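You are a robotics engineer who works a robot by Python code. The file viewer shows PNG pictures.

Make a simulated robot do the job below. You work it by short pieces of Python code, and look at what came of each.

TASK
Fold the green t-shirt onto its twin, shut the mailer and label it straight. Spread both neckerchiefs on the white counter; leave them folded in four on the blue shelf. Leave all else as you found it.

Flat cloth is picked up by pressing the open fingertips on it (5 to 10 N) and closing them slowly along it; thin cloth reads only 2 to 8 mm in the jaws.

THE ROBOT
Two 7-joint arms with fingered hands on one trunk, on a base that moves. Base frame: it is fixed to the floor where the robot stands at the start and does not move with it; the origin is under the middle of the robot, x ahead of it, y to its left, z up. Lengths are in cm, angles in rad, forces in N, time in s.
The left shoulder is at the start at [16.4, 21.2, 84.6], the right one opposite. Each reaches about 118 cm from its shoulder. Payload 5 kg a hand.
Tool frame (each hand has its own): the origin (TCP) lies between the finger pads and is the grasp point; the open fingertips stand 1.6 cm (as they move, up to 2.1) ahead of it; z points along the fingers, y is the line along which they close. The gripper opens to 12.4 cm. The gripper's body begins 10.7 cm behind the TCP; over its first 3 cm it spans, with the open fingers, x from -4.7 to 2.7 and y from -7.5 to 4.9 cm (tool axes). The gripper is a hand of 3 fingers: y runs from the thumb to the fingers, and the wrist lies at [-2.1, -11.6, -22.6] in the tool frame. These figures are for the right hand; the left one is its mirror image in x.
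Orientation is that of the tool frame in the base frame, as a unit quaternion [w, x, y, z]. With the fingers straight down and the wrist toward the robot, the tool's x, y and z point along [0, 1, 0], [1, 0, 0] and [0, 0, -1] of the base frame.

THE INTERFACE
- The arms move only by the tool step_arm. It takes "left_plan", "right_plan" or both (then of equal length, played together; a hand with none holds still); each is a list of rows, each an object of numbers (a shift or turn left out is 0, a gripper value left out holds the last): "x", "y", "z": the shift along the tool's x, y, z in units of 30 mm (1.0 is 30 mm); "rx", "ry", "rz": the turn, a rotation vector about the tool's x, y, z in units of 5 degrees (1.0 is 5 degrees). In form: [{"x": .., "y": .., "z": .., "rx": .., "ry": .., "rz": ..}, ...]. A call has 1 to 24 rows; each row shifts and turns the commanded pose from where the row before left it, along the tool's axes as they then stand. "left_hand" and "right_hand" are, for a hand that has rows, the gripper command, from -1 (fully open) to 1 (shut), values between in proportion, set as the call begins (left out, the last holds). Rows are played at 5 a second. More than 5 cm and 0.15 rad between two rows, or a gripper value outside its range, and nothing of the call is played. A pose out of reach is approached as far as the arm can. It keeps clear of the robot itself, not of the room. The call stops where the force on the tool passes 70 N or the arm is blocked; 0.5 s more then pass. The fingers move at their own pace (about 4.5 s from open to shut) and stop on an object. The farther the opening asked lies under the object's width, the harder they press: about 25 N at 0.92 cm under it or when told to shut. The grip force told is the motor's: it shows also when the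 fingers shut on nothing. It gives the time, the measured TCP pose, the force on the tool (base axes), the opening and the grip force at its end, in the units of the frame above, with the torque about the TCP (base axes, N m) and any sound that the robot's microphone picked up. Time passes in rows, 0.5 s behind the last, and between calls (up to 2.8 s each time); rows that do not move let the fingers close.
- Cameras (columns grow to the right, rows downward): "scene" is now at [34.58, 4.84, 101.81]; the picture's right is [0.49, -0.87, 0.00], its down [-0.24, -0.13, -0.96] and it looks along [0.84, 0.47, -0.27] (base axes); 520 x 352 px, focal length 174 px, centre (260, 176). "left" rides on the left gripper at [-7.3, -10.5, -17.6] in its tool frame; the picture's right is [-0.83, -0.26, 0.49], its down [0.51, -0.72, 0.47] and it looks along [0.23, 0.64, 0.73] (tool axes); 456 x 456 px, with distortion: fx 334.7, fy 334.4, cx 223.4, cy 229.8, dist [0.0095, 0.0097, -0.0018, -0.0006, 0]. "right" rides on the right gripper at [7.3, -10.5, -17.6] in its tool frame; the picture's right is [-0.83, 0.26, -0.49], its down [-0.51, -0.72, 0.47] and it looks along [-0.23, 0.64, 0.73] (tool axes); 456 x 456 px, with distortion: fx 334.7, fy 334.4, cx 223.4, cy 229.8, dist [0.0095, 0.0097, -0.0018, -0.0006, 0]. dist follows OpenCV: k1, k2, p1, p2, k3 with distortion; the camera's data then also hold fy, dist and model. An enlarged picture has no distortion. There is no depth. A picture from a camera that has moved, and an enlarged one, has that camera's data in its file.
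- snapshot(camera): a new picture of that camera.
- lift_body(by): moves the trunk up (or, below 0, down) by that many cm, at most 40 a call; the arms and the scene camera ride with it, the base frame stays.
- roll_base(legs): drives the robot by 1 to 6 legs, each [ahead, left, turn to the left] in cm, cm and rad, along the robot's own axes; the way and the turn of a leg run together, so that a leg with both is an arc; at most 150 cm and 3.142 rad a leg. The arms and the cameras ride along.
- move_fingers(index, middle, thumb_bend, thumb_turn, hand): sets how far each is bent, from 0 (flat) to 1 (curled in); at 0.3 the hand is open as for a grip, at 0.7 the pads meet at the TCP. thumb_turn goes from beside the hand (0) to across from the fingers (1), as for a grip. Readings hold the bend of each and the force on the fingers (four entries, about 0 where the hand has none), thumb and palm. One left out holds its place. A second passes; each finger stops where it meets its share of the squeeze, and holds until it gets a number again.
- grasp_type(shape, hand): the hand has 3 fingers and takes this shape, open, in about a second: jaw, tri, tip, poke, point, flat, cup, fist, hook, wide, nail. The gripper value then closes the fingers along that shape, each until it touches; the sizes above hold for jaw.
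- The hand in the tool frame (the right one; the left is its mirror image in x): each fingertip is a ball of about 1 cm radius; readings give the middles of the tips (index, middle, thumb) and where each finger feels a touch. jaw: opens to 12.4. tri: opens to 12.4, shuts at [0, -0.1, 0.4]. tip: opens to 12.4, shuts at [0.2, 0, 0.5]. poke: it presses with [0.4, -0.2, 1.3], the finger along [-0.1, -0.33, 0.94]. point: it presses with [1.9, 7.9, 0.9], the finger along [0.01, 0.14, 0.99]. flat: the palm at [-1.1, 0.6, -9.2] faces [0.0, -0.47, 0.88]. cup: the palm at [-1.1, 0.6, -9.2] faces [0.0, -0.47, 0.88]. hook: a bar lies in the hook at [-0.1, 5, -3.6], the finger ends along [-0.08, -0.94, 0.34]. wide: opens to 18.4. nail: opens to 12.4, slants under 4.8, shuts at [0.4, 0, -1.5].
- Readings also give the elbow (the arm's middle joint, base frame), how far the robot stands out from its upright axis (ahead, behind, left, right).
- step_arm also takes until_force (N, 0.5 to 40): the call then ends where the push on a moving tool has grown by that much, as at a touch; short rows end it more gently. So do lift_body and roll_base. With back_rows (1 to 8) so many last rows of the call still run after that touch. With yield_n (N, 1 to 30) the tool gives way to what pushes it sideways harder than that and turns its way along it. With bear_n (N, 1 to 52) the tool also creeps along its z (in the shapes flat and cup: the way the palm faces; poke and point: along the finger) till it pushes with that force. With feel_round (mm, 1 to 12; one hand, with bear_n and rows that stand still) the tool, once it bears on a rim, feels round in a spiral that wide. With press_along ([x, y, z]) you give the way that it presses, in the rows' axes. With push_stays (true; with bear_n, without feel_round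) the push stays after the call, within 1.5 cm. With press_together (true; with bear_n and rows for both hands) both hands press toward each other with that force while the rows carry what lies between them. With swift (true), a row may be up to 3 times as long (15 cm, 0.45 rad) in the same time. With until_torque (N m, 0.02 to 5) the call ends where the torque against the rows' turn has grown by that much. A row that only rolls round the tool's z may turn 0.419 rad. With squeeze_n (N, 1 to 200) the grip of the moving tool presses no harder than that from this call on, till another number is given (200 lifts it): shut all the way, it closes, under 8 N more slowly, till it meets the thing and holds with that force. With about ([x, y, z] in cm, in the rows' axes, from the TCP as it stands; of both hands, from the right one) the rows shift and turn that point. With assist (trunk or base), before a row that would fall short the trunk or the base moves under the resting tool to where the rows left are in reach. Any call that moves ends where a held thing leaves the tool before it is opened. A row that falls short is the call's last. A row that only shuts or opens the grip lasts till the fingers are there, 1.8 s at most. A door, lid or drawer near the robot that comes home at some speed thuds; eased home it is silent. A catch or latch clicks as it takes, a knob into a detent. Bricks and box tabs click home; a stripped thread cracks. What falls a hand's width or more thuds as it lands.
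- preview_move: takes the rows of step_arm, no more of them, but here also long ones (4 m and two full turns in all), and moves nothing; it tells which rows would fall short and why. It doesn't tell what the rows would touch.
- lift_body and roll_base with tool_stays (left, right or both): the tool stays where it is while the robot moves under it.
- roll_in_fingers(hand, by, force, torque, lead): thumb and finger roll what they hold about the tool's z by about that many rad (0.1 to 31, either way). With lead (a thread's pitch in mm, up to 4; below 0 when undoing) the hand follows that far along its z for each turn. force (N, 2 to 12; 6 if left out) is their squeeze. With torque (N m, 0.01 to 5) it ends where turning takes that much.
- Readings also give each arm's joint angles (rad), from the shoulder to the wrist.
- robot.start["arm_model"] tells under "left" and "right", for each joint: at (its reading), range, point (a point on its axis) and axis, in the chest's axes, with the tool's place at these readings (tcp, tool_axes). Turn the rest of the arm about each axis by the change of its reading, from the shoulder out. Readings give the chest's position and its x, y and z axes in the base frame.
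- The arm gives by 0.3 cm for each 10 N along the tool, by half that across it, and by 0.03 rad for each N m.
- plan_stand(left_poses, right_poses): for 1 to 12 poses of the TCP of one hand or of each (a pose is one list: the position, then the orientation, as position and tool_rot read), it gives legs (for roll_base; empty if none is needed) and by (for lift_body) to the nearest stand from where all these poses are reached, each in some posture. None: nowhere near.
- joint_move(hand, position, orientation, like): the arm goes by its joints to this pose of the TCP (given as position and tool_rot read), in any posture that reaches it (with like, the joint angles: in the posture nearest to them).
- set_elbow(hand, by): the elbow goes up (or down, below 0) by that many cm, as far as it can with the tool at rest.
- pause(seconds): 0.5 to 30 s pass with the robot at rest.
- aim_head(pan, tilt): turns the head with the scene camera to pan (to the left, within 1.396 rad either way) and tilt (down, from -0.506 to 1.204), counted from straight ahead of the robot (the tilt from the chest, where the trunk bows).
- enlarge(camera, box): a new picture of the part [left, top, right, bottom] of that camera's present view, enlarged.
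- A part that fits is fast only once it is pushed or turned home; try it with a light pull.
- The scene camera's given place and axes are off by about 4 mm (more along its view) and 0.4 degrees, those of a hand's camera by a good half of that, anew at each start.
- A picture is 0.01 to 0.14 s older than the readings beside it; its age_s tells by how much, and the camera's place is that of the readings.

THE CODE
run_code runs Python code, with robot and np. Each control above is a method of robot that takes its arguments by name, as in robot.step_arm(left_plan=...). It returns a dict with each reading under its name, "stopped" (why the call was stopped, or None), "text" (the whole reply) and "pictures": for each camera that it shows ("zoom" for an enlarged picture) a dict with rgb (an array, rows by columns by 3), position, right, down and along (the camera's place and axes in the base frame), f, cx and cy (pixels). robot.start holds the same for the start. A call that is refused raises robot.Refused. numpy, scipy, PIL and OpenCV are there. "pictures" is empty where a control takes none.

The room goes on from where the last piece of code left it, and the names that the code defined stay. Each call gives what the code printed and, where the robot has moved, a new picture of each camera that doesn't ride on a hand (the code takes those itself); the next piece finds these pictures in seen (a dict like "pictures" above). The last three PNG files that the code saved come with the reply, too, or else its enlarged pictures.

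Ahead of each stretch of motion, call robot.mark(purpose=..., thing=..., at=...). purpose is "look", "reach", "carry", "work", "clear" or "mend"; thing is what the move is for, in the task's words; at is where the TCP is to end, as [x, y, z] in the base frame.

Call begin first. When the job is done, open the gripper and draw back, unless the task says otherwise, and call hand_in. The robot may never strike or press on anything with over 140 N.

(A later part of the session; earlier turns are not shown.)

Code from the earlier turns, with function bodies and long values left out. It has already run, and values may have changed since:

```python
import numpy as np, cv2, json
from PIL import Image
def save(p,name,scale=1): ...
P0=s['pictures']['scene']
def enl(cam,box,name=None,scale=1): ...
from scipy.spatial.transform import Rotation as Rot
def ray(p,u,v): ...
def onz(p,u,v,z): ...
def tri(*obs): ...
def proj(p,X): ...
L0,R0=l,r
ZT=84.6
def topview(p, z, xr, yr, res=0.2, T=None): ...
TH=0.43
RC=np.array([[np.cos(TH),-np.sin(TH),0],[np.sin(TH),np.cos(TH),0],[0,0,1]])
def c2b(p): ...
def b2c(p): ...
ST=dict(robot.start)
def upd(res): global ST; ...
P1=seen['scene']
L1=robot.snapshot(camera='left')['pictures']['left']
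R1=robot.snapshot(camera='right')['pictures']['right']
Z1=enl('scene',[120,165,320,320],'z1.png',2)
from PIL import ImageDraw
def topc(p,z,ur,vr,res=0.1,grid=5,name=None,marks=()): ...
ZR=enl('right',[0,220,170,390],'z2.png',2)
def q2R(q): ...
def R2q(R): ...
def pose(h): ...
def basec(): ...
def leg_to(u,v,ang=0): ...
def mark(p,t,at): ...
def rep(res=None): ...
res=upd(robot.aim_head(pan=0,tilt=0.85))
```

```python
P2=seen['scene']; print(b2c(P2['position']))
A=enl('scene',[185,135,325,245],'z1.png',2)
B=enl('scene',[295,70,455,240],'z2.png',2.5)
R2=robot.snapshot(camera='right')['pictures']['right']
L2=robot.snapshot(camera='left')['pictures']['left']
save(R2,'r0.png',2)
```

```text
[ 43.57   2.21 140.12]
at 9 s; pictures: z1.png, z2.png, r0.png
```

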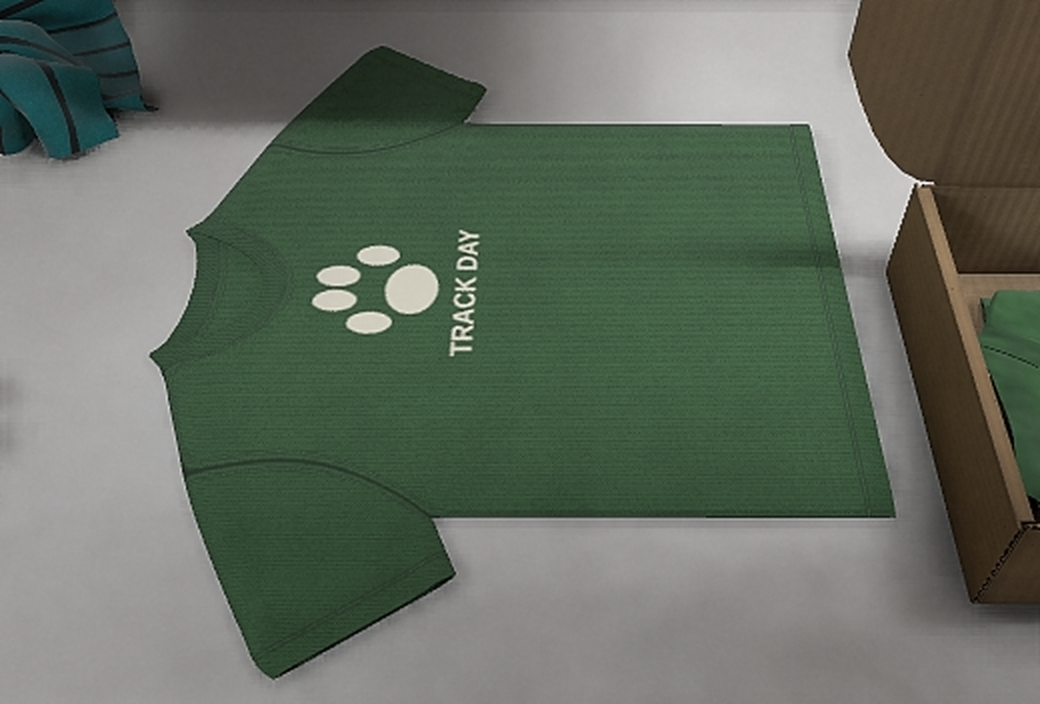

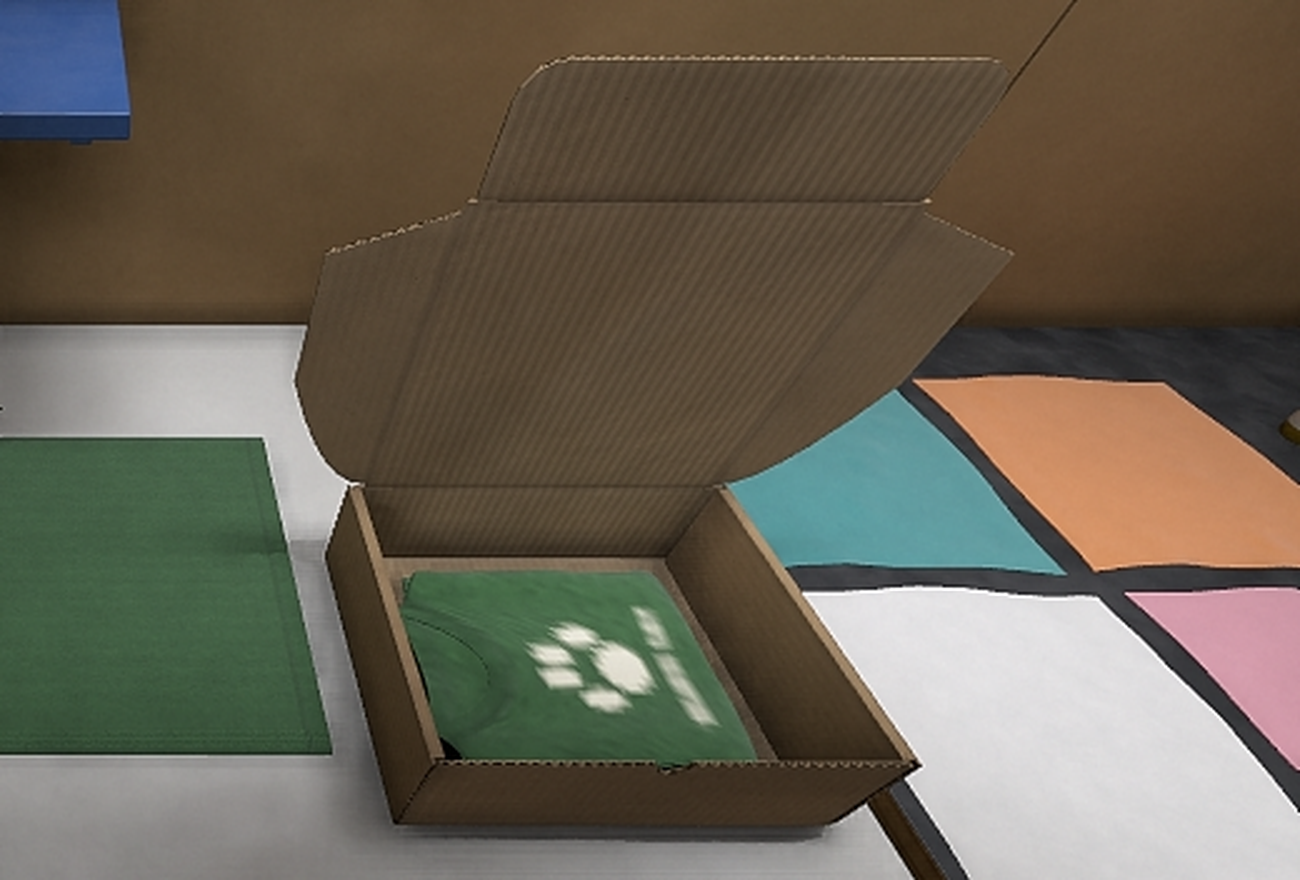

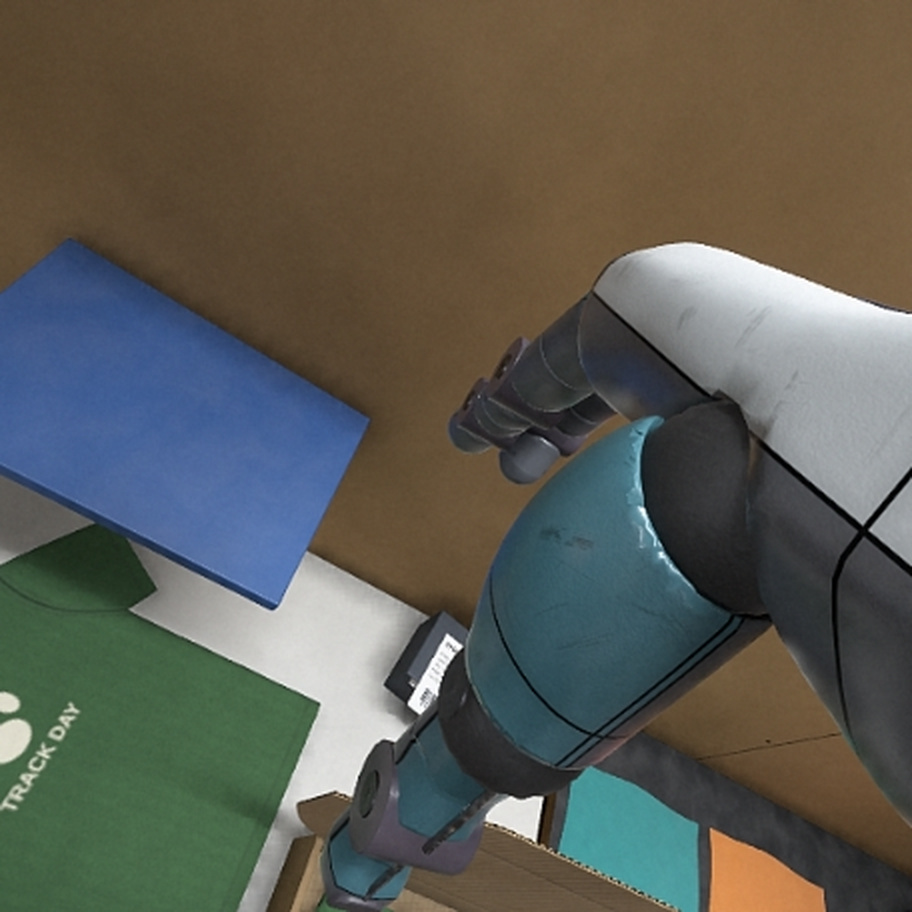

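```python
def T(*o):
    X,e=tri(*o); return b2c(X),e
def oz(p,u,v,z): return b2c(onz(p,u,v,z))
print('hemfar',T((A,808/2,125/2),(R2,319/2,704/2),(L1,707/2,370/2)),T((A,808/2,125/2),(P0,871/3,508/3)))
print('slv near',T((A,275/2,678/2),(L0,410,358)),T((A,275/2,678/2),(P0,444/3,634/3)))
for n,(u,v) in dict(hemfar=(808,125),hemnear=(895,517),slvN1=(275,678),slvN2=(455,573),pitN=(432,516),shN=(184,470),colN=(150,355),colF=(187,231),slvF1=(382,46),slvF2=(486,89),pitF=(466,123),textN=(462,356),textF=(470,231),paw=(411,289)).items():
    print(n,oz(A,u/2,v/2,85.3))
s=2.5
print('box FL top',T((B,440/s,761/s),(R0,19,263),(ZR,68/2,672/2)))
print('box FL bot',T((B,396/s,823/s),(R0,16,291),(ZR,57/2,724/2)))
print('box FR top',T((B,918/s,765/s),(P0,1413/3,535/3),(ZR,838/2,674/2)))
print('box BL top',T((B,350/s,486/s),(L0,383,17),(ZR,174/2,103/2)))
print('box BR top',T((B,727/s,486/s),(R0,230,161),(ZR,835/2,186/2)))
print('lid L',T((B,470/s,201/s),(P0,943/3,240/3),(R1,97/2,364/2)))
print('lid R',T((B,930/s,201/s),(P0,1218/3,235/3),(R1,376/2,416/2)))
print('ear L',T((B,327/s,252/s),(P0,866/3,281/3),(L1,756/2,281/2)))
print('ear R',T((B,1013/s,253/s),(P0,1291/3,270/3),(R1,419/2,447/2)))
print('tuck',T((B,1003/s,62/s),(P0,1225/3,150/3),(R1,391/2,377/2)))
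print('twin BR',T((B,655/s,573/s),(ZR,720/2,284/2)),'BL',T((B,413/s,572/s),(ZR,305/2,245/2)),'paw',T((B,620/s,667/s),(ZR,586/2,452/2)))
for n,(u,v) in dict(BL=(305,245),BR=(720,284),FR=(705,632),FL=(245,643),colF=(231,327),colN=(193,553),paw=(586,452),mid=(728,450)).items():
    print('twin',n,oz(ZR,u/2,v/2,87.3))
print('shelf',T((R2,276/2,606/2),(B,128/s,114/s)),T((R2,369/2,420/2),(Z1,748/2,52/2)),T((R2,70/2,238/2),(Z1,515/2,46/2)))
```

```text
hemfar (array([106.4 , -17.71,  84.44]), [0.69, 0.44, 0.97]) (array([106.21, -17.15,  84.19]), [0.06, 0.06])
slv near (array([64.23, 15.87, 85.37]), [0.18, 0.18]) (array([64.65, 15.99, 84.64]), [0.03, 0.03])
hemfar [104.94 -16.71  85.3 ]
hemnear [ 73.12 -16.55  85.3 ]
slvN1 [64.42 15.81 85.3 ]
slvN2 [69.92  7.24 85.3 ]
pitN [73.25  8.67 85.3 ]
shN [76.15 22.81 85.3 ]
colN [84.17 26.6  85.3 ]
colF [94.47 26.54 85.3 ]
slvF1 [114.31  15.41  85.3 ]
slvF2 [109.07   7.03  85.3 ]
pitF [105.23   8.36  85.3 ]
textN [84.04  7.58 85.3 ]
textF [94.42  7.57 85.3 ]
paw [89.37 11.12 85.3 ]
box FL top (array([ 68.63, -20.35,  92.45]), [0.21, 0.19, 0.25])
box FL bot (array([ 68.54, -20.27,  84.01]), [0.34, 0.1, 0.28])
box FR top (array([ 68.92, -49.02,  91.88]), [0.31, 0.54, 0.7])
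box BL top (array([ 90.81, -20.21,  93.5 ]), [0.62, 0.44, 0.4])
box BR top (array([ 92.62, -49.55,  91.55]), [0.27, 0.38, 0.32])
lid L (array([ 91.92, -21.46, 114.87]), [0.16, 0.11, 0.08])
lid R (array([ 92.62, -48.06, 114.88]), [0.51, 0.49, 0.48])
ear L (array([ 91.88, -14.64, 111.74]), [0.64, 0.61, 1.23])
ear R (array([ 92.05, -54.96, 111.69]), [0.33, 0.42, 0.46])
tuck (array([ 92.68, -46.75, 122.  ]), [0.29, 0.18, 0.25])
twin BR (array([ 89.57, -46.05,  84.45]), [0.07, 0.07]) BL (array([ 89.3 , -26.52,  84.87]), [0.16, 0.16]) paw (array([ 80.61, -39.83,  84.15]), [0.27, 0.27])
twin BL [ 88.12 -26.47  87.3 ]
twin BR [ 88.28 -45.27  87.3 ]
twin FR [ 71.33 -45.02  87.3 ]
twin FL [ 70.73 -26.45  87.3 ]
twin colF [ 83.98 -24.08  87.3 ]
twin colN [ 74.27 -24.08  87.3 ]
twin paw [ 79.34 -39.29  87.3 ]
twin mid [ 79.82 -45.87  87.3 ]
shelf (array([102.55,  -2.73, 115.04]), [0.1, 0.1]) (array([125.46,  -2.82, 115.59]), [0.02, 0.02]) (array([125.28,  29.81, 115.84]), [0.32, 0.32])
at 9 s; pictures: none, as the robot has not moved
```

```python
from scipy.spatial.transform import Slerp
from scipy.interpolate import CubicSpline, PchipInterpolator
R_DOWN=np.array([[0,1,0],[1,0,0],[0,0,-1.]])  # columns x,y,z in counter frame
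def ori(yaw=0,tilt=0,roll=0):
    # yaw about up (deg, left +); tilt: fingers swing toward tool +y; roll: fingers swing toward tool +x
    return Rot.from_euler('z',yaw,degrees=True).as_matrix()@R_DOWN@Rot.from_euler('x',-tilt,degrees=True).as_matrix()@Rot.from_euler('y',roll,degrees=True).as_matrix()
def gv(w): return float(np.clip(1-2*w/12.4,-1,1))
def torows(h,ps,Rs,start=None):
    p,R=start if start is not None else pose(h); out=[]
    for q,Q in zip(ps,Rs):
        d=R.T@(np.array(q)-p)/3; r=Rot.from_matrix(R.T@Q).as_rotvec()/np.radians(5)
        out.append(dict(zip(('x','y','z','rx','ry','rz'),[float(x) for x in np.r_[d,r]]))); p,R=np.array(q),Q
    return out
def ease(n,a=0.25):
    t=(np.arange(n)+0.5)/n; w=np.minimum(1,np.minimum(t,1-t)/a*0.8+0.2) if a>0 else np.ones(n)
    return np.cumsum(w)/w.sum()
def curve(h,wps,n,smooth=True,a=0.25,ts=None):
    p0,R0=pose(h); P=[p0];Q=[R0]
    for w in wps:
        if isinstance(w,tuple): P.append(np.array(w[0],float));Q.append(w[1] if w[1] is not None else Q[-1])
        else: P.append(np.array(w,float));Q.append(Q[-1])
    P=np.array(P); RR=Rot.from_matrix(np.array(Q))
    if ts is None:
        ang=(RR[:-1].inv()*RR[1:]).magnitude()
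        d=np.maximum(np.maximum(np.linalg.norm(np.diff(P,axis=0),axis=1),ang*30),1e-3); t=np.r_[0,np.cumsum(d)]/d.sum()
    else: t=np.r_[0,ts]
    t[-1]=1
    s=np.clip(ease(n,a),0,1)
    ps=PchipInterpolator(t,P)(s) if smooth and len(P)>2 else np.stack([np.interp(s,t,P[:,i]) for i in range(3)],-1)
    return ps,Slerp(t,RR)(s).as_matrix()
def build(L=None,R=None,n=None,step=4.0,hold=0,**kw):
    hs={h:w for h,w in(('left',L),('right',R)) if w is not None}
    nn=n or 2
    while True:
        pl={h:torows(h,*curve(h,w,nn,**kw)) for h,w in hs.items()}
        md=max(3*np.linalg.norm([r['x'],r['y'],r['z']]) for v in pl.values() for r in v)
        mr=max(np.radians(5)*np.linalg.norm([r['rx'],r['ry'],r['rz']]) for v in pl.values() for r in v)
        if md<=(4.9 if n else step) and mr<=0.145: break
        nn+=1
    for h in pl: pl[h]+= [{'x':0.0} for _ in range(hold)]
    return pl
def pv(pl):
    n=len(next(iter(pl.values())))
    if n>24:
        k=int(np.ceil(n/24)); pl2={}
        for h,rows in pl.items():
            p,R=pose(h);ps=[];Rs=[]
            for r in rows:
                p=p+R@(3*np.array([r.get(a,0) for a in 'xyz']));R=R@Rot.from_rotvec(np.radians(5)*np.array([r.get(a,0) for a in('rx','ry','rz')])).as_matrix();ps.append(p);Rs.append(R)
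            idx=list(range(n-1,-1,-k))[::-1]; pl2[h]=torows(h,[ps[i] for i in idx],[Rs[i] for i in idx])
        pl=pl2
    r=robot.preview_move(**{h+'_plan':v for h,v in pl.items()}); print('preview',n,'rows:',r['text']); return r
def play(pl,lh=None,rh=None,quiet=False,**opt):
    n=len(next(iter(pl.values()))); k=int(np.ceil(n/24)); m=int(np.ceil(n/k))
    for i in range(0,n,m):
        a={h+'_plan':v[i:i+m] for h,v in pl.items()}
        if lh is not None: a['left_hand']=lh
        if rh is not None: a['right_hand']=rh
        res=upd(robot.step_arm(**a,**opt))
        if res['stopped']: break
    if not quiet or res['stopped']: rep(res)
    return res
def still(hs,n): return {h:[{'x':0.0} for _ in range(n)] for h in hs}
BOTH=('left','right')
pl=build(L=[([80.8,27,110],ori()),([80.8,22.0,88.6],ori())],R=[([79.5,-9,120],ori()),([80.8,-13.8,88.6],ori())],step=4.6)
pv(pl)
```

```text
preview 19 rows: every row is in reach
left fingertips at the last pose, as now bent (base frame): [[71.0, 55.7, 88.2], [70.0, 58.1, 88.1], [57.6, 50.6, 88.4]]
right fingertips at the last pose, as now bent (base frame): [[85.2, 25.0, 88.2], [86.4, 22.7, 88.1], [72.6, 18.2, 88.4]]
at 9 s; pictures: scene
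```

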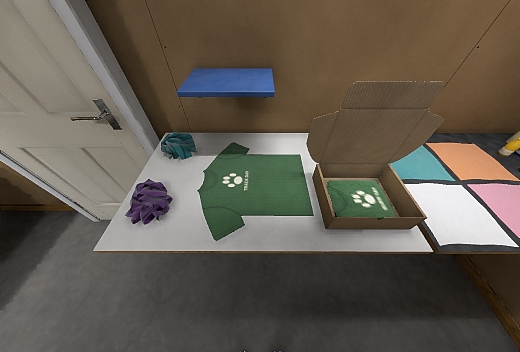

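```python
mark('reach','green t-shirt',[80.8,22,86.5])
res=play(pl,lh=gv(5.5),rh=gv(5.5))
print(ST['left_fingertips'],ST['right_fingertips'],b2c(ST['left_elbow']),b2c(ST['right_elbow']),ST['left_joint angles'],ST['right_joint angles'])
def cams(*hs,sc=2):
    out=[]
    for h in hs:
        p=robot.snapshot(camera=h)['pictures'][h]; save(p,h+'.png',sc); out.append(p)
    return out
L3,R3=cams('left','right')
A=enl('scene',[170,110,350,260],'z1.png',2)
```

```text
> left joints allow a turn about the tool's z of: [6.283, -1.571]
  > right joints allow a turn about the tool's z of: [1.571, -4.363]
left p [80.68 21.94 88.57] y [ 1.  0. -0.] z [-0.  0. -1.] F [-0.03 -0.31  0.4 ] w 5.54 g 0.1 ff [0.0, 0.0, 0.0, 0.0, 0.0, 0.0]
right p [ 80.74 -13.7   88.6 ] y [ 1.    0.   -0.01] z [-0.01  0.   -1.  ] F [ 0.17  0.14 -0.3 ] w 5.55 g 0.1 ff [0.1, 0.0, 0.0, 0.0, 0.0, 0.0]
t 13.4 base [22.42  2.52 -0.  ]
[[-0.85, 3.75, 0.48], [1.55, 3.69, 0.43], [0.02, -3.98, 0.28]] [[0.79, 3.66, 0.5], [-1.43, 3.9, 0.47], [0.01, -3.85, 0.4]] [ 60.66  56.68 139.81] [ 56.43 -57.8  118.4 ] [-0.595, 2.334, 0.545, 2.347, 0.574, -0.956, 1.932] [1.791, 1.016, -1.689, 2.34, 0.614, -1.325, 1.477]
at 13 s; pictures: scene, left.png, right.png, z1.png
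```

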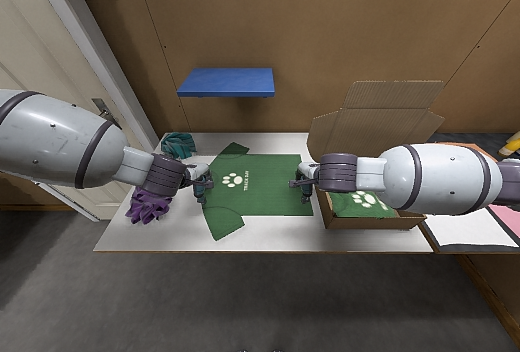

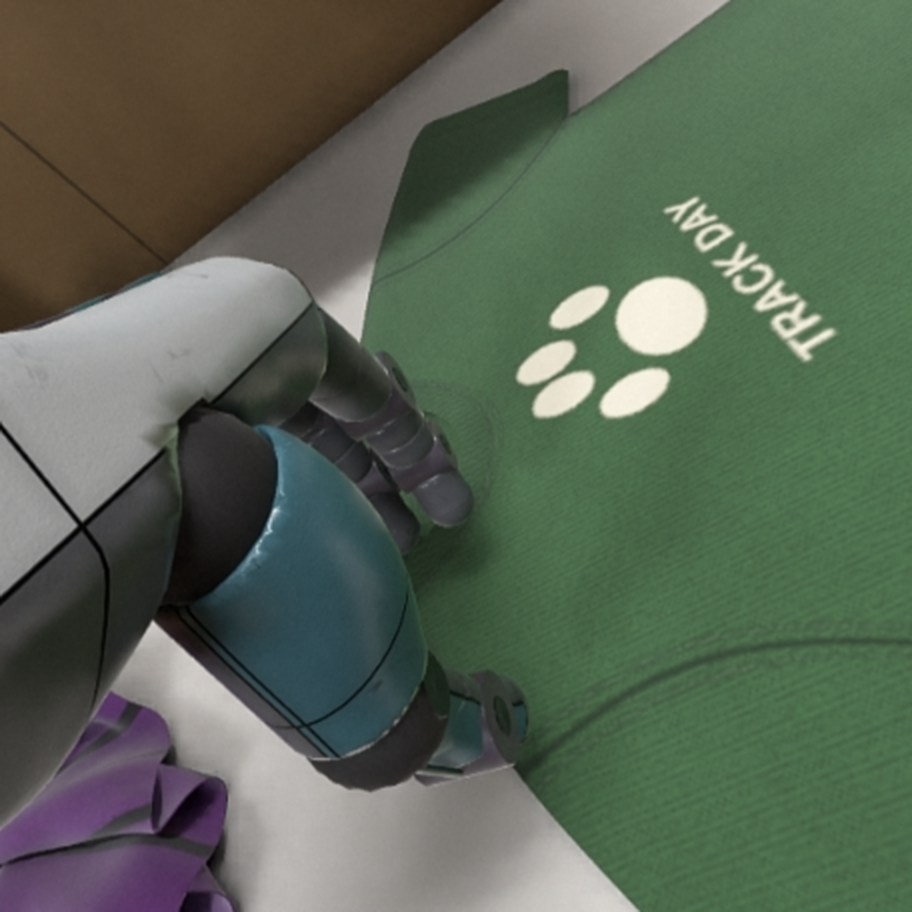

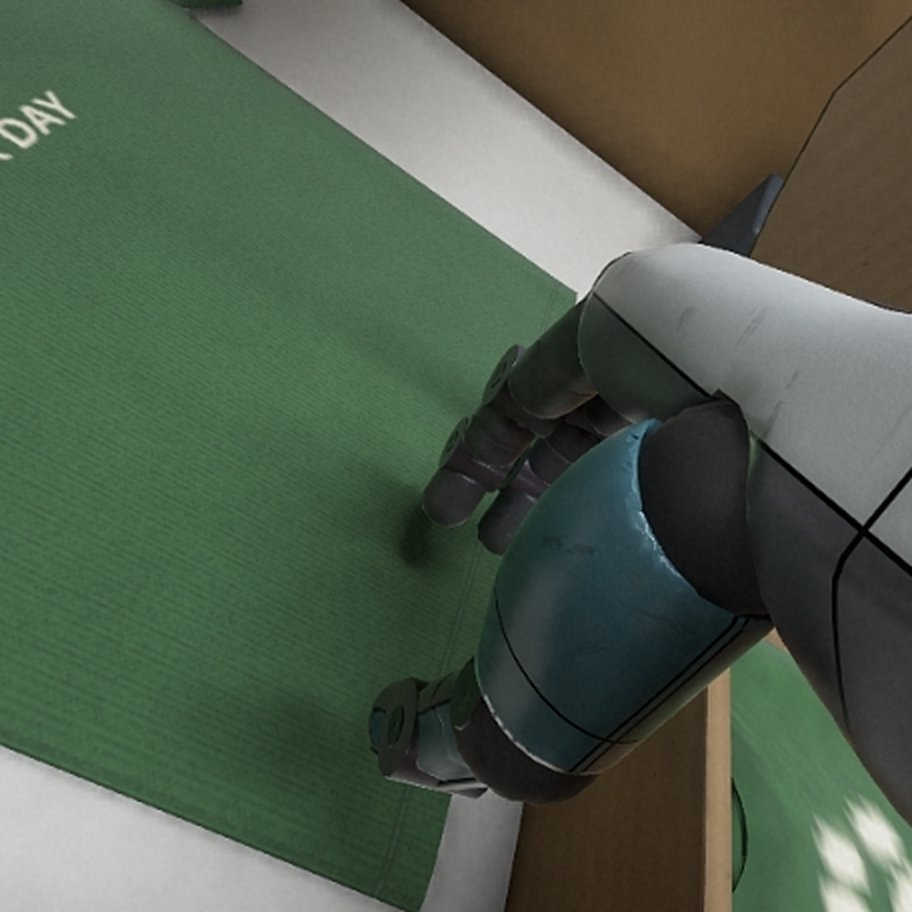

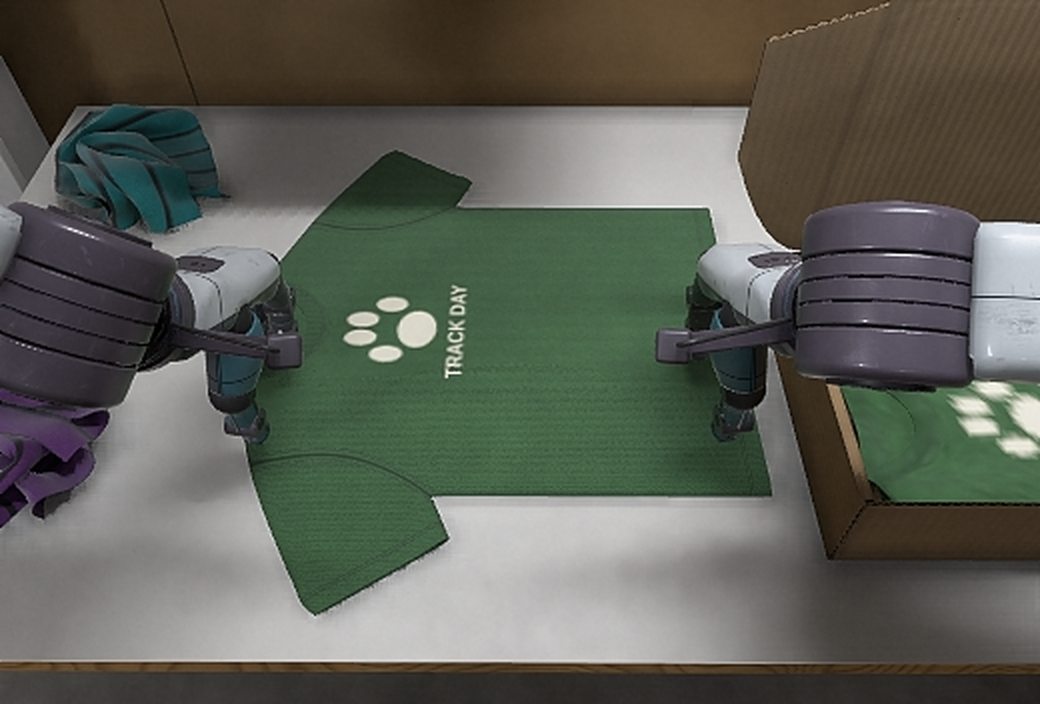

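```python
pl=build(L=[[80.8,21.5,87.0]],R=[[80.8,-13.7,87.0]],n=3,a=0,hold=6)
res=play(pl,bear_n=7)
```

```text
> left joints allow a turn about the tool's z of: [6.283, -1.571]
  > right joints allow a turn about the tool's z of: [1.571, -4.363]
left p [80.76 21.5  85.72] y [ 1.  0. -0.] z [-0.  0. -1.] F [0.16 0.59 7.5 ] w 5.46 g 0.1 ff [0.1, 0.1, 0.0, 0.0, 0.1, 0.0]
right p [ 80.85 -13.73  85.48] y [1. 0. 0.] z [ 0.  0. -1.] F [ 0.16 -0.62  7.3 ] w 5.55 g 0.0 ff [0.0, 0.0, 0.1, 0.1, 0.1, 0.1]
t 15.7 base [22.42  2.52 -0.  ]
at 16 s; pictures: scene
```

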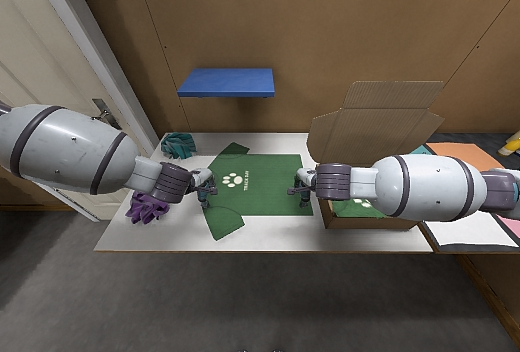

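```python
res=play(still(BOTH,12),lh=1,rh=1,bear_n=7)
print(ST['left_fingertips'],ST['right_fingertips'])
L3,R3=cams('left','right')
A=enl('scene',[170,110,350,260],'z1.png',2)
```

```text
> left joints allow a turn about the tool's z of: [6.283, -1.571]
  > right joints allow a turn about the tool's z of: [1.571, -4.363]
left p [80.72 21.44 85.78] y [1. 0. 0.] z [ 0.  0. -1.] F [ 0.6  -1.81  6.7 ] w 0.0 g 25.5 ff [0.1, 0.0, 0.0, 0.0, 0.1, 0.0]
right p [ 80.8  -13.67  85.49] y [ 1.  0. -0.] z [-0.  0. -1.] F [-1.16 -0.13  8.1 ] w 0.0 g 25.4 ff [0.1, 0.1, 0.1, 0.1, 0.0, 0.0]
t 20.9 base [22.42  2.52 -0.  ]
[[-1.14, 0.33, 0.47], [1.57, 0.58, 0.51], [0.17, -1.24, 0.54]] [[1.01, 0.51, 0.62], [-1.41, 0.44, 0.42], [0.01, -1.2, 0.4]]
at 21 s; pictures: scene, left.png, right.png, z1.png
```

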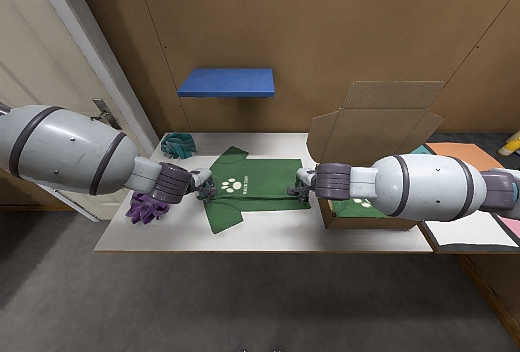

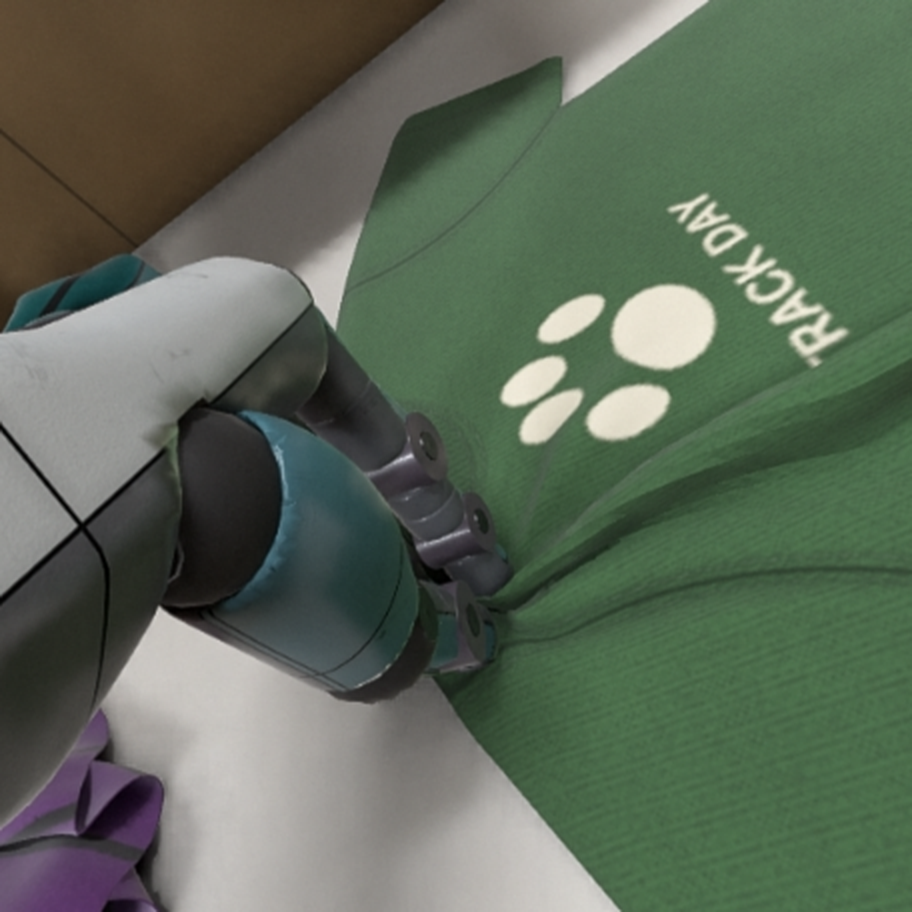

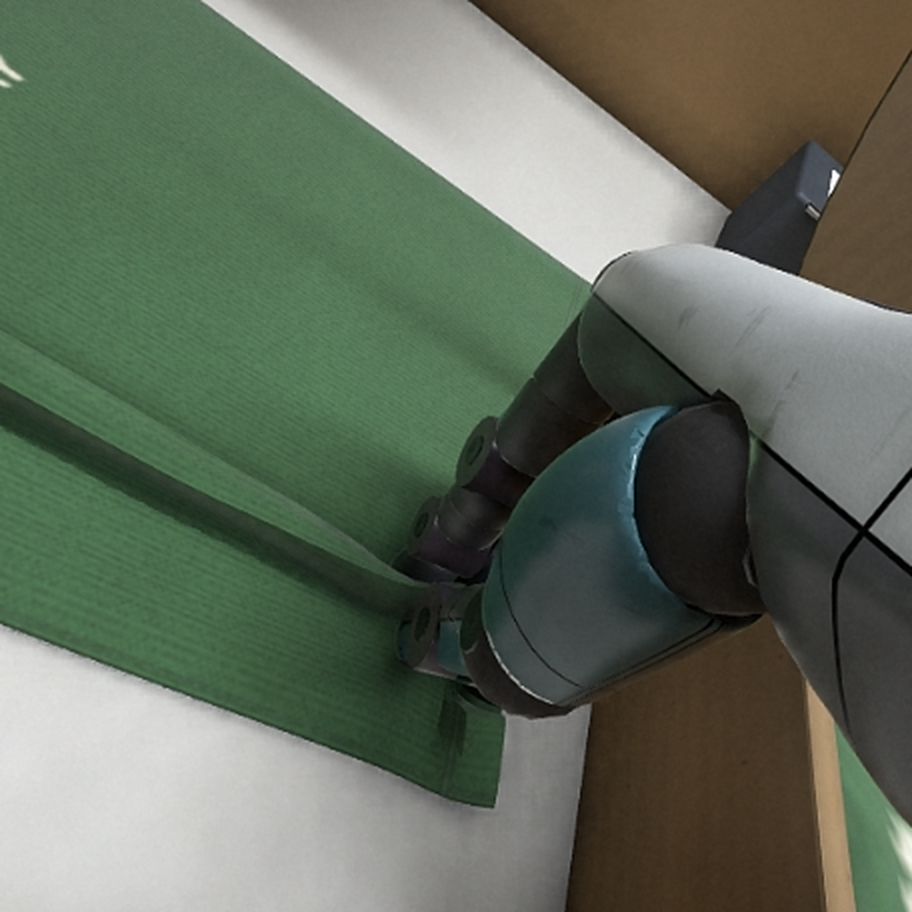

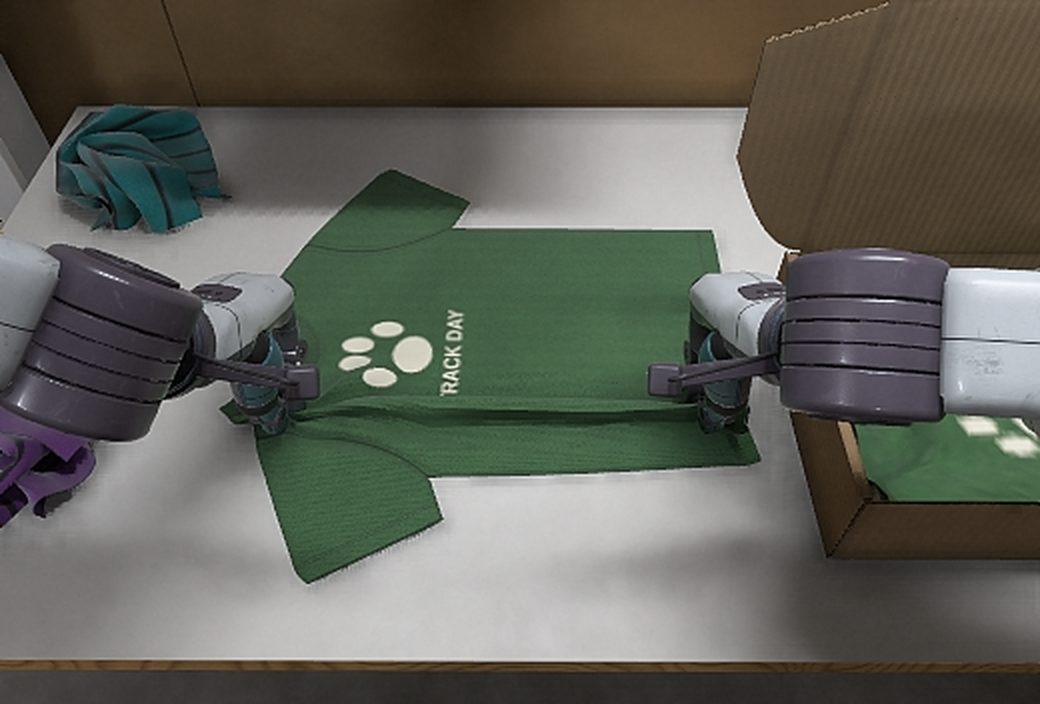

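```python
mark('work','green t-shirt',[71,26,120])
pl=build(L=[[79.5,22.6,93]],R=[[79.5,-12.9,93]],step=1.6)
res=play(pl)
L3,R3=cams('left','right')
A=enl('scene',[170,110,350,260],'z1.png',2)
```

```text
> left joints allow a turn about the tool's z of: [6.283, -1.571]
  > right joints allow a turn about the tool's z of: [1.396, -4.363]
left p [79.53 22.63 92.62] y [ 1.  0. -0.] z [-0.  0. -1.] F [ 0.14 -1.61  0.2 ] w 0.0 g 24.4 ff [0.0, 0.1, 0.0, 0.0, 0.0, 0.0]
right p [ 79.47 -12.96  92.68] y [ 1.  0. -0.] z [-0.  0. -1.] F [ 0.54  1.18 -0.3 ] w 0.0 g 25.1 ff [0.0, 0.0, 0.1, 0.1, 0.0, 0.0]
t 22.5 base [22.42  2.52 -0.  ]
at 23 s; pictures: scene, left.png, right.png, z1.png
```

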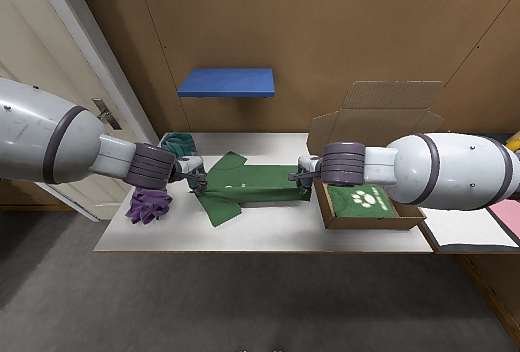

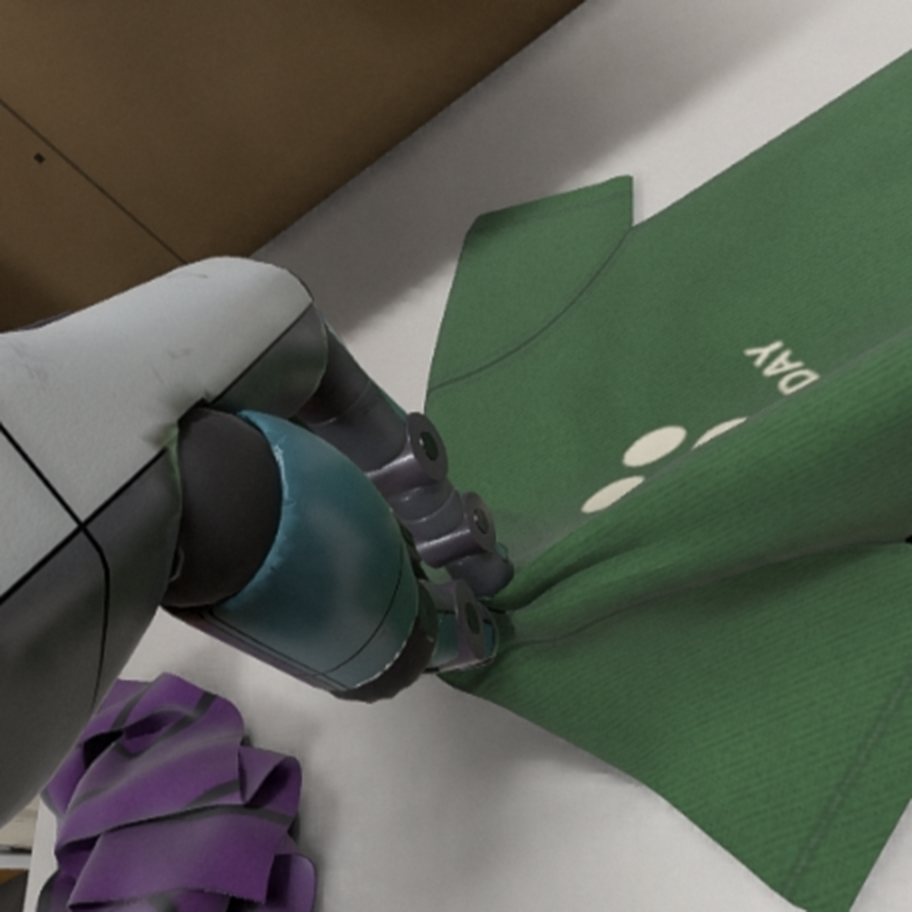

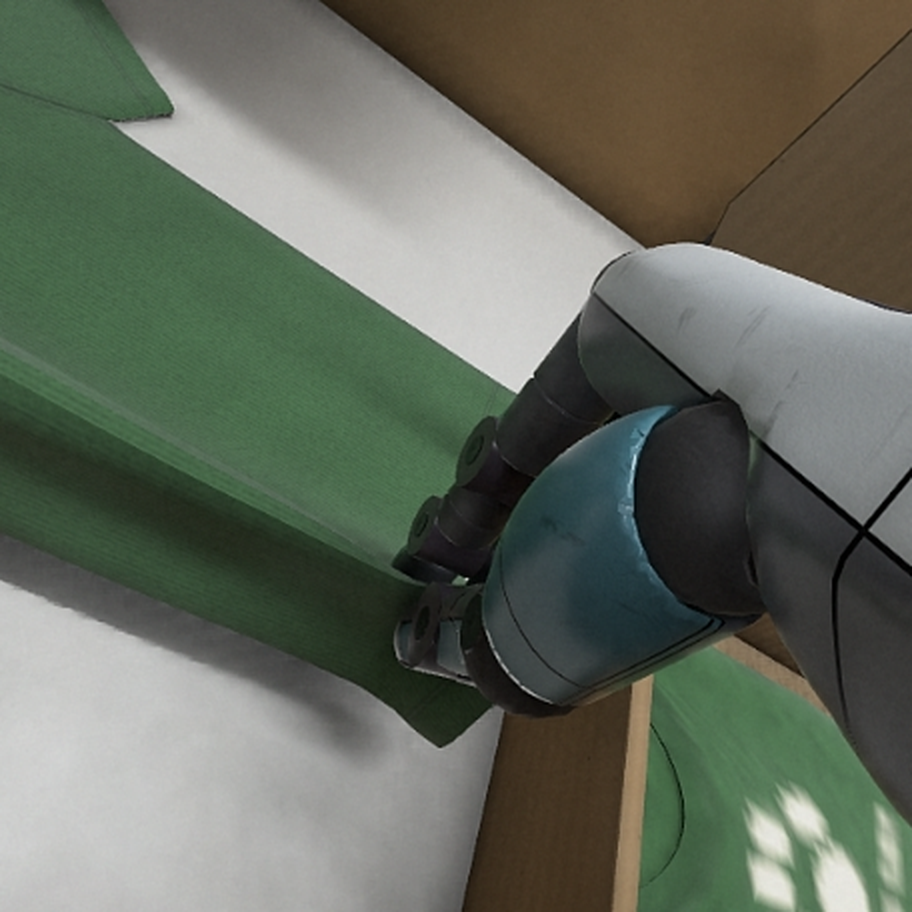

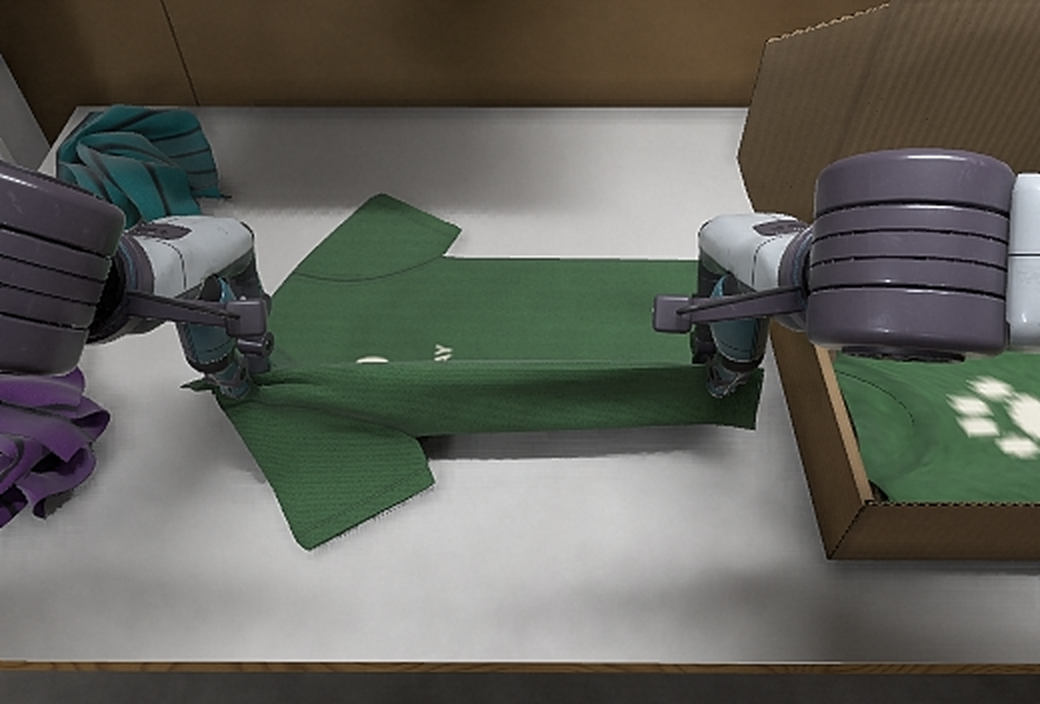

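```python
pl=build(L=[[78,24.5,103],[73,26.1,120]],R=[[78,-11,103],[73,-9.4,120]],step=2.2)
r=pv(pl)
if 'every row is in reach' in r['text']:
    res=play(pl)
    L3,R3=cams('left','right')
    A=enl('scene',[130,110,390,290],'z1.png',2)
```

```text
preview 17 rows: every row is in reach
left fingertips at the last pose, as now bent (base frame): [[56.2, 53.3, 119.5], [55.3, 55.9, 119.5], [54.3, 53.9, 119.5]]
right fingertips at the last pose, as now bent (base frame): [[70.3, 23.1, 119.3], [71.2, 20.9, 119.5], [69.1, 21.5, 119.5]]
  > left joints allow a turn about the tool's z of: [4.189, -1.92]
  > right joints allow a turn about the tool's z of: [1.745, -4.363]
left p [ 72.97  26.19 120.  ] y [1. 0. 0.] z [ 0.  0. -1.] F [-0.16 -1.8  -0.3 ] w 0.0 g 25.3 ff [0.1, 0.1, 0.0, 0.0, 0.0, 0.0]
right p [ 72.95  -9.31 119.88] y [ 1.  0. -0.] z [-0.  0. -1.] F [ 0.55  0.96 -0.5 ] w 0.0 g 25.0 ff [0.0, 0.1, 0.0, 0.0, 0.1, 0.0]
t 27.0 base [22.42  2.52 -0.  ]
at 28 s; pictures: scene, left.png, right.png, z1.png
```

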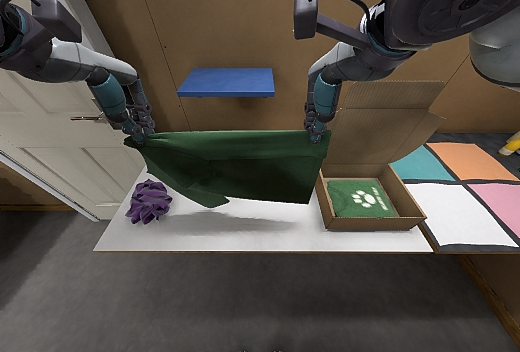

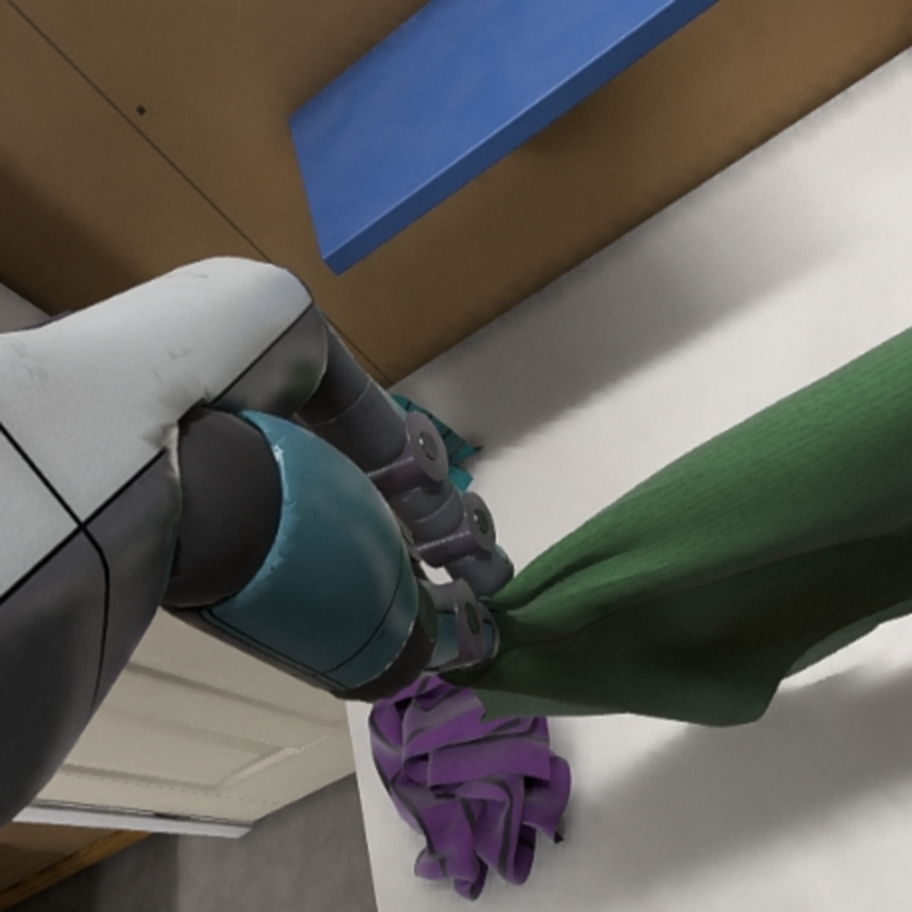

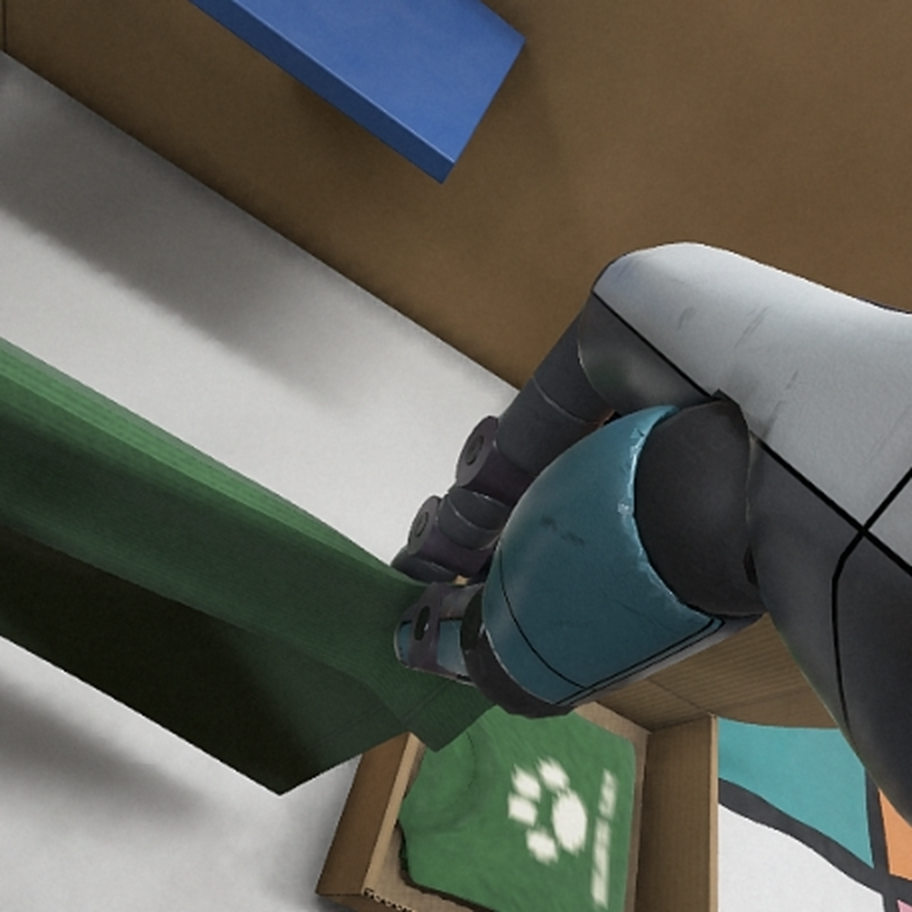

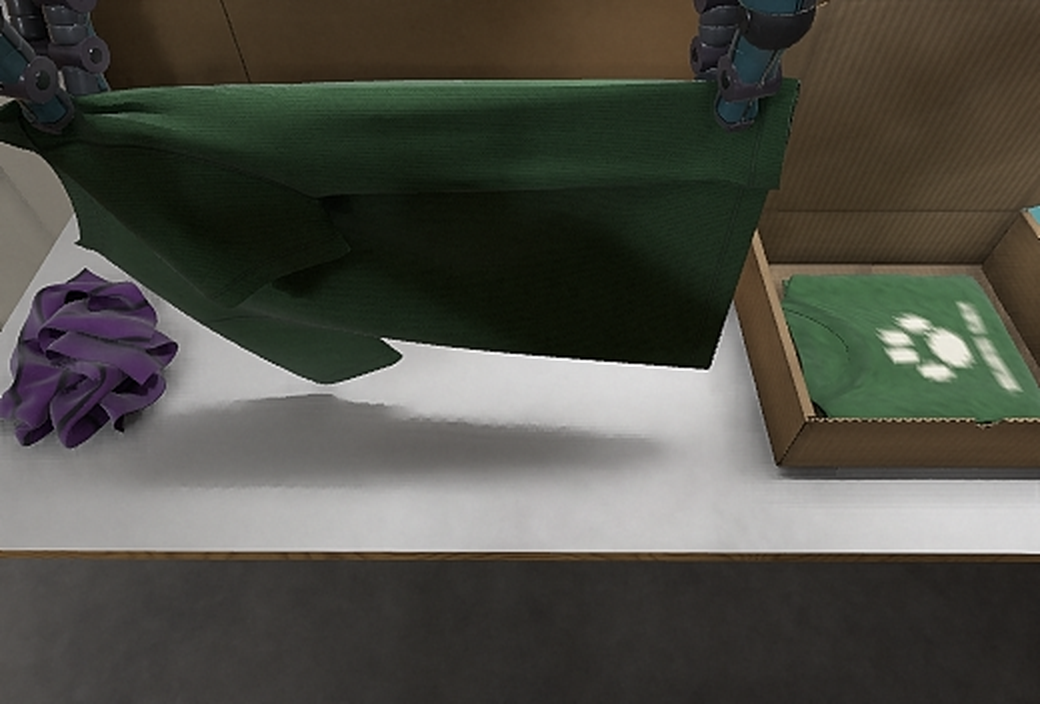

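```python
ZT=84.0
print('far hem',T((A,711/2,368/2),(R3,282/2,794/2)))
print('near hem',T((A,779/2,187/2),(R3,438/2,750/2)))
print('near slv tip',T((A,232/2,310/2),(L3,752/2,722/2)))
print('far collar',T((A,76/2,243/2),(L3,484/2,720/2)))
print('shadow tip',oz(A,328/2,394/2,ZT))
for z in (85,86,87,88): print(oz(A,328/2,383/2,z))
def ou(p,u,v,uu):
    o,d=ray(p,u,v);o=b2c(o);d=b2c(d);return o+d*(uu-o[0])/d[0]
print('ridge',ou(A,400/2,80/2,73.3),ou(A,799/2,79/2,73.3))
```

```text
far hem (array([ 70.47, -12.08,  97.12]), [0.21, 0.21])
near hem (array([ 70.01, -11.8 , 115.66]), [0.34, 0.34])
near slv tip (array([ 69.4 ,  20.34, 105.66]), [0.1, 0.1])
far collar (array([ 73.85,  31.34, 107.08]), [0.09, 0.09])
shadow tip [75.96 20.01 84.  ]
[76.53 19.91 85.  ]
[75.94 19.58 86.  ]
[75.34 19.26 87.  ]
[74.74 18.94 88.  ]
ridge [ 73.3    8.25 119.95] [ 73.3  -12.05 119.97]
at 28 s; pictures: none, as the robot has not moved
```

```python
mark('work','green t-shirt',[93.8,27.2,99.7])
pl=build(L=[[75.3,27.1,118],[93.8,27.2,99.7]],R=[[75.3,-8.4,118],[93.8,-8.3,99.7]],step=1.6,a=0.15)
r=pv(pl)
if 'every row is in reach' in r['text']:
    res=play(pl)
    L3,R3=cams('left','right')
    A=enl('scene',[160,110,350,260],'z1.png',2)
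```

```text
preview 22 rows: every row is in reach
left fingertips at the last pose, as now bent (base frame): [[74.7, 62.8, 99.1], [73.8, 65.5, 99.1], [72.7, 63.4, 99.1]]
right fingertips at the last pose, as now bent (base frame): [[88.9, 32.6, 99.2], [89.8, 30.4, 99.4], [87.8, 31.0, 99.4]]
  > left joints allow a turn about the tool's z of: [0.349, -2.094]
  > right joints allow a turn about the tool's z of: [1.745, -4.014]
left p [93.77 27.17 99.63] y [ 1.  0. -0.] z [-0. -0. -1.] F [-0.24 -2.2   0.4 ] w 0.0 g 25.1 ff [0.0, 0.0, 0.0, 0.1, 0.1, 0.0]
right p [93.85 -8.33 99.83] y [ 1.  0. -0.] z [-0.  0. -1.] F [ 0.27  1.31 -0.2 ] w 0.0 g 24.9 ff [0.1, 0.1, 0.0, 0.0, 0.0, 0.1]
t 32.8 base [22.42  2.52 -0.  ]
at 33 s; pictures: scene, left.png, right.png, z1.png
```

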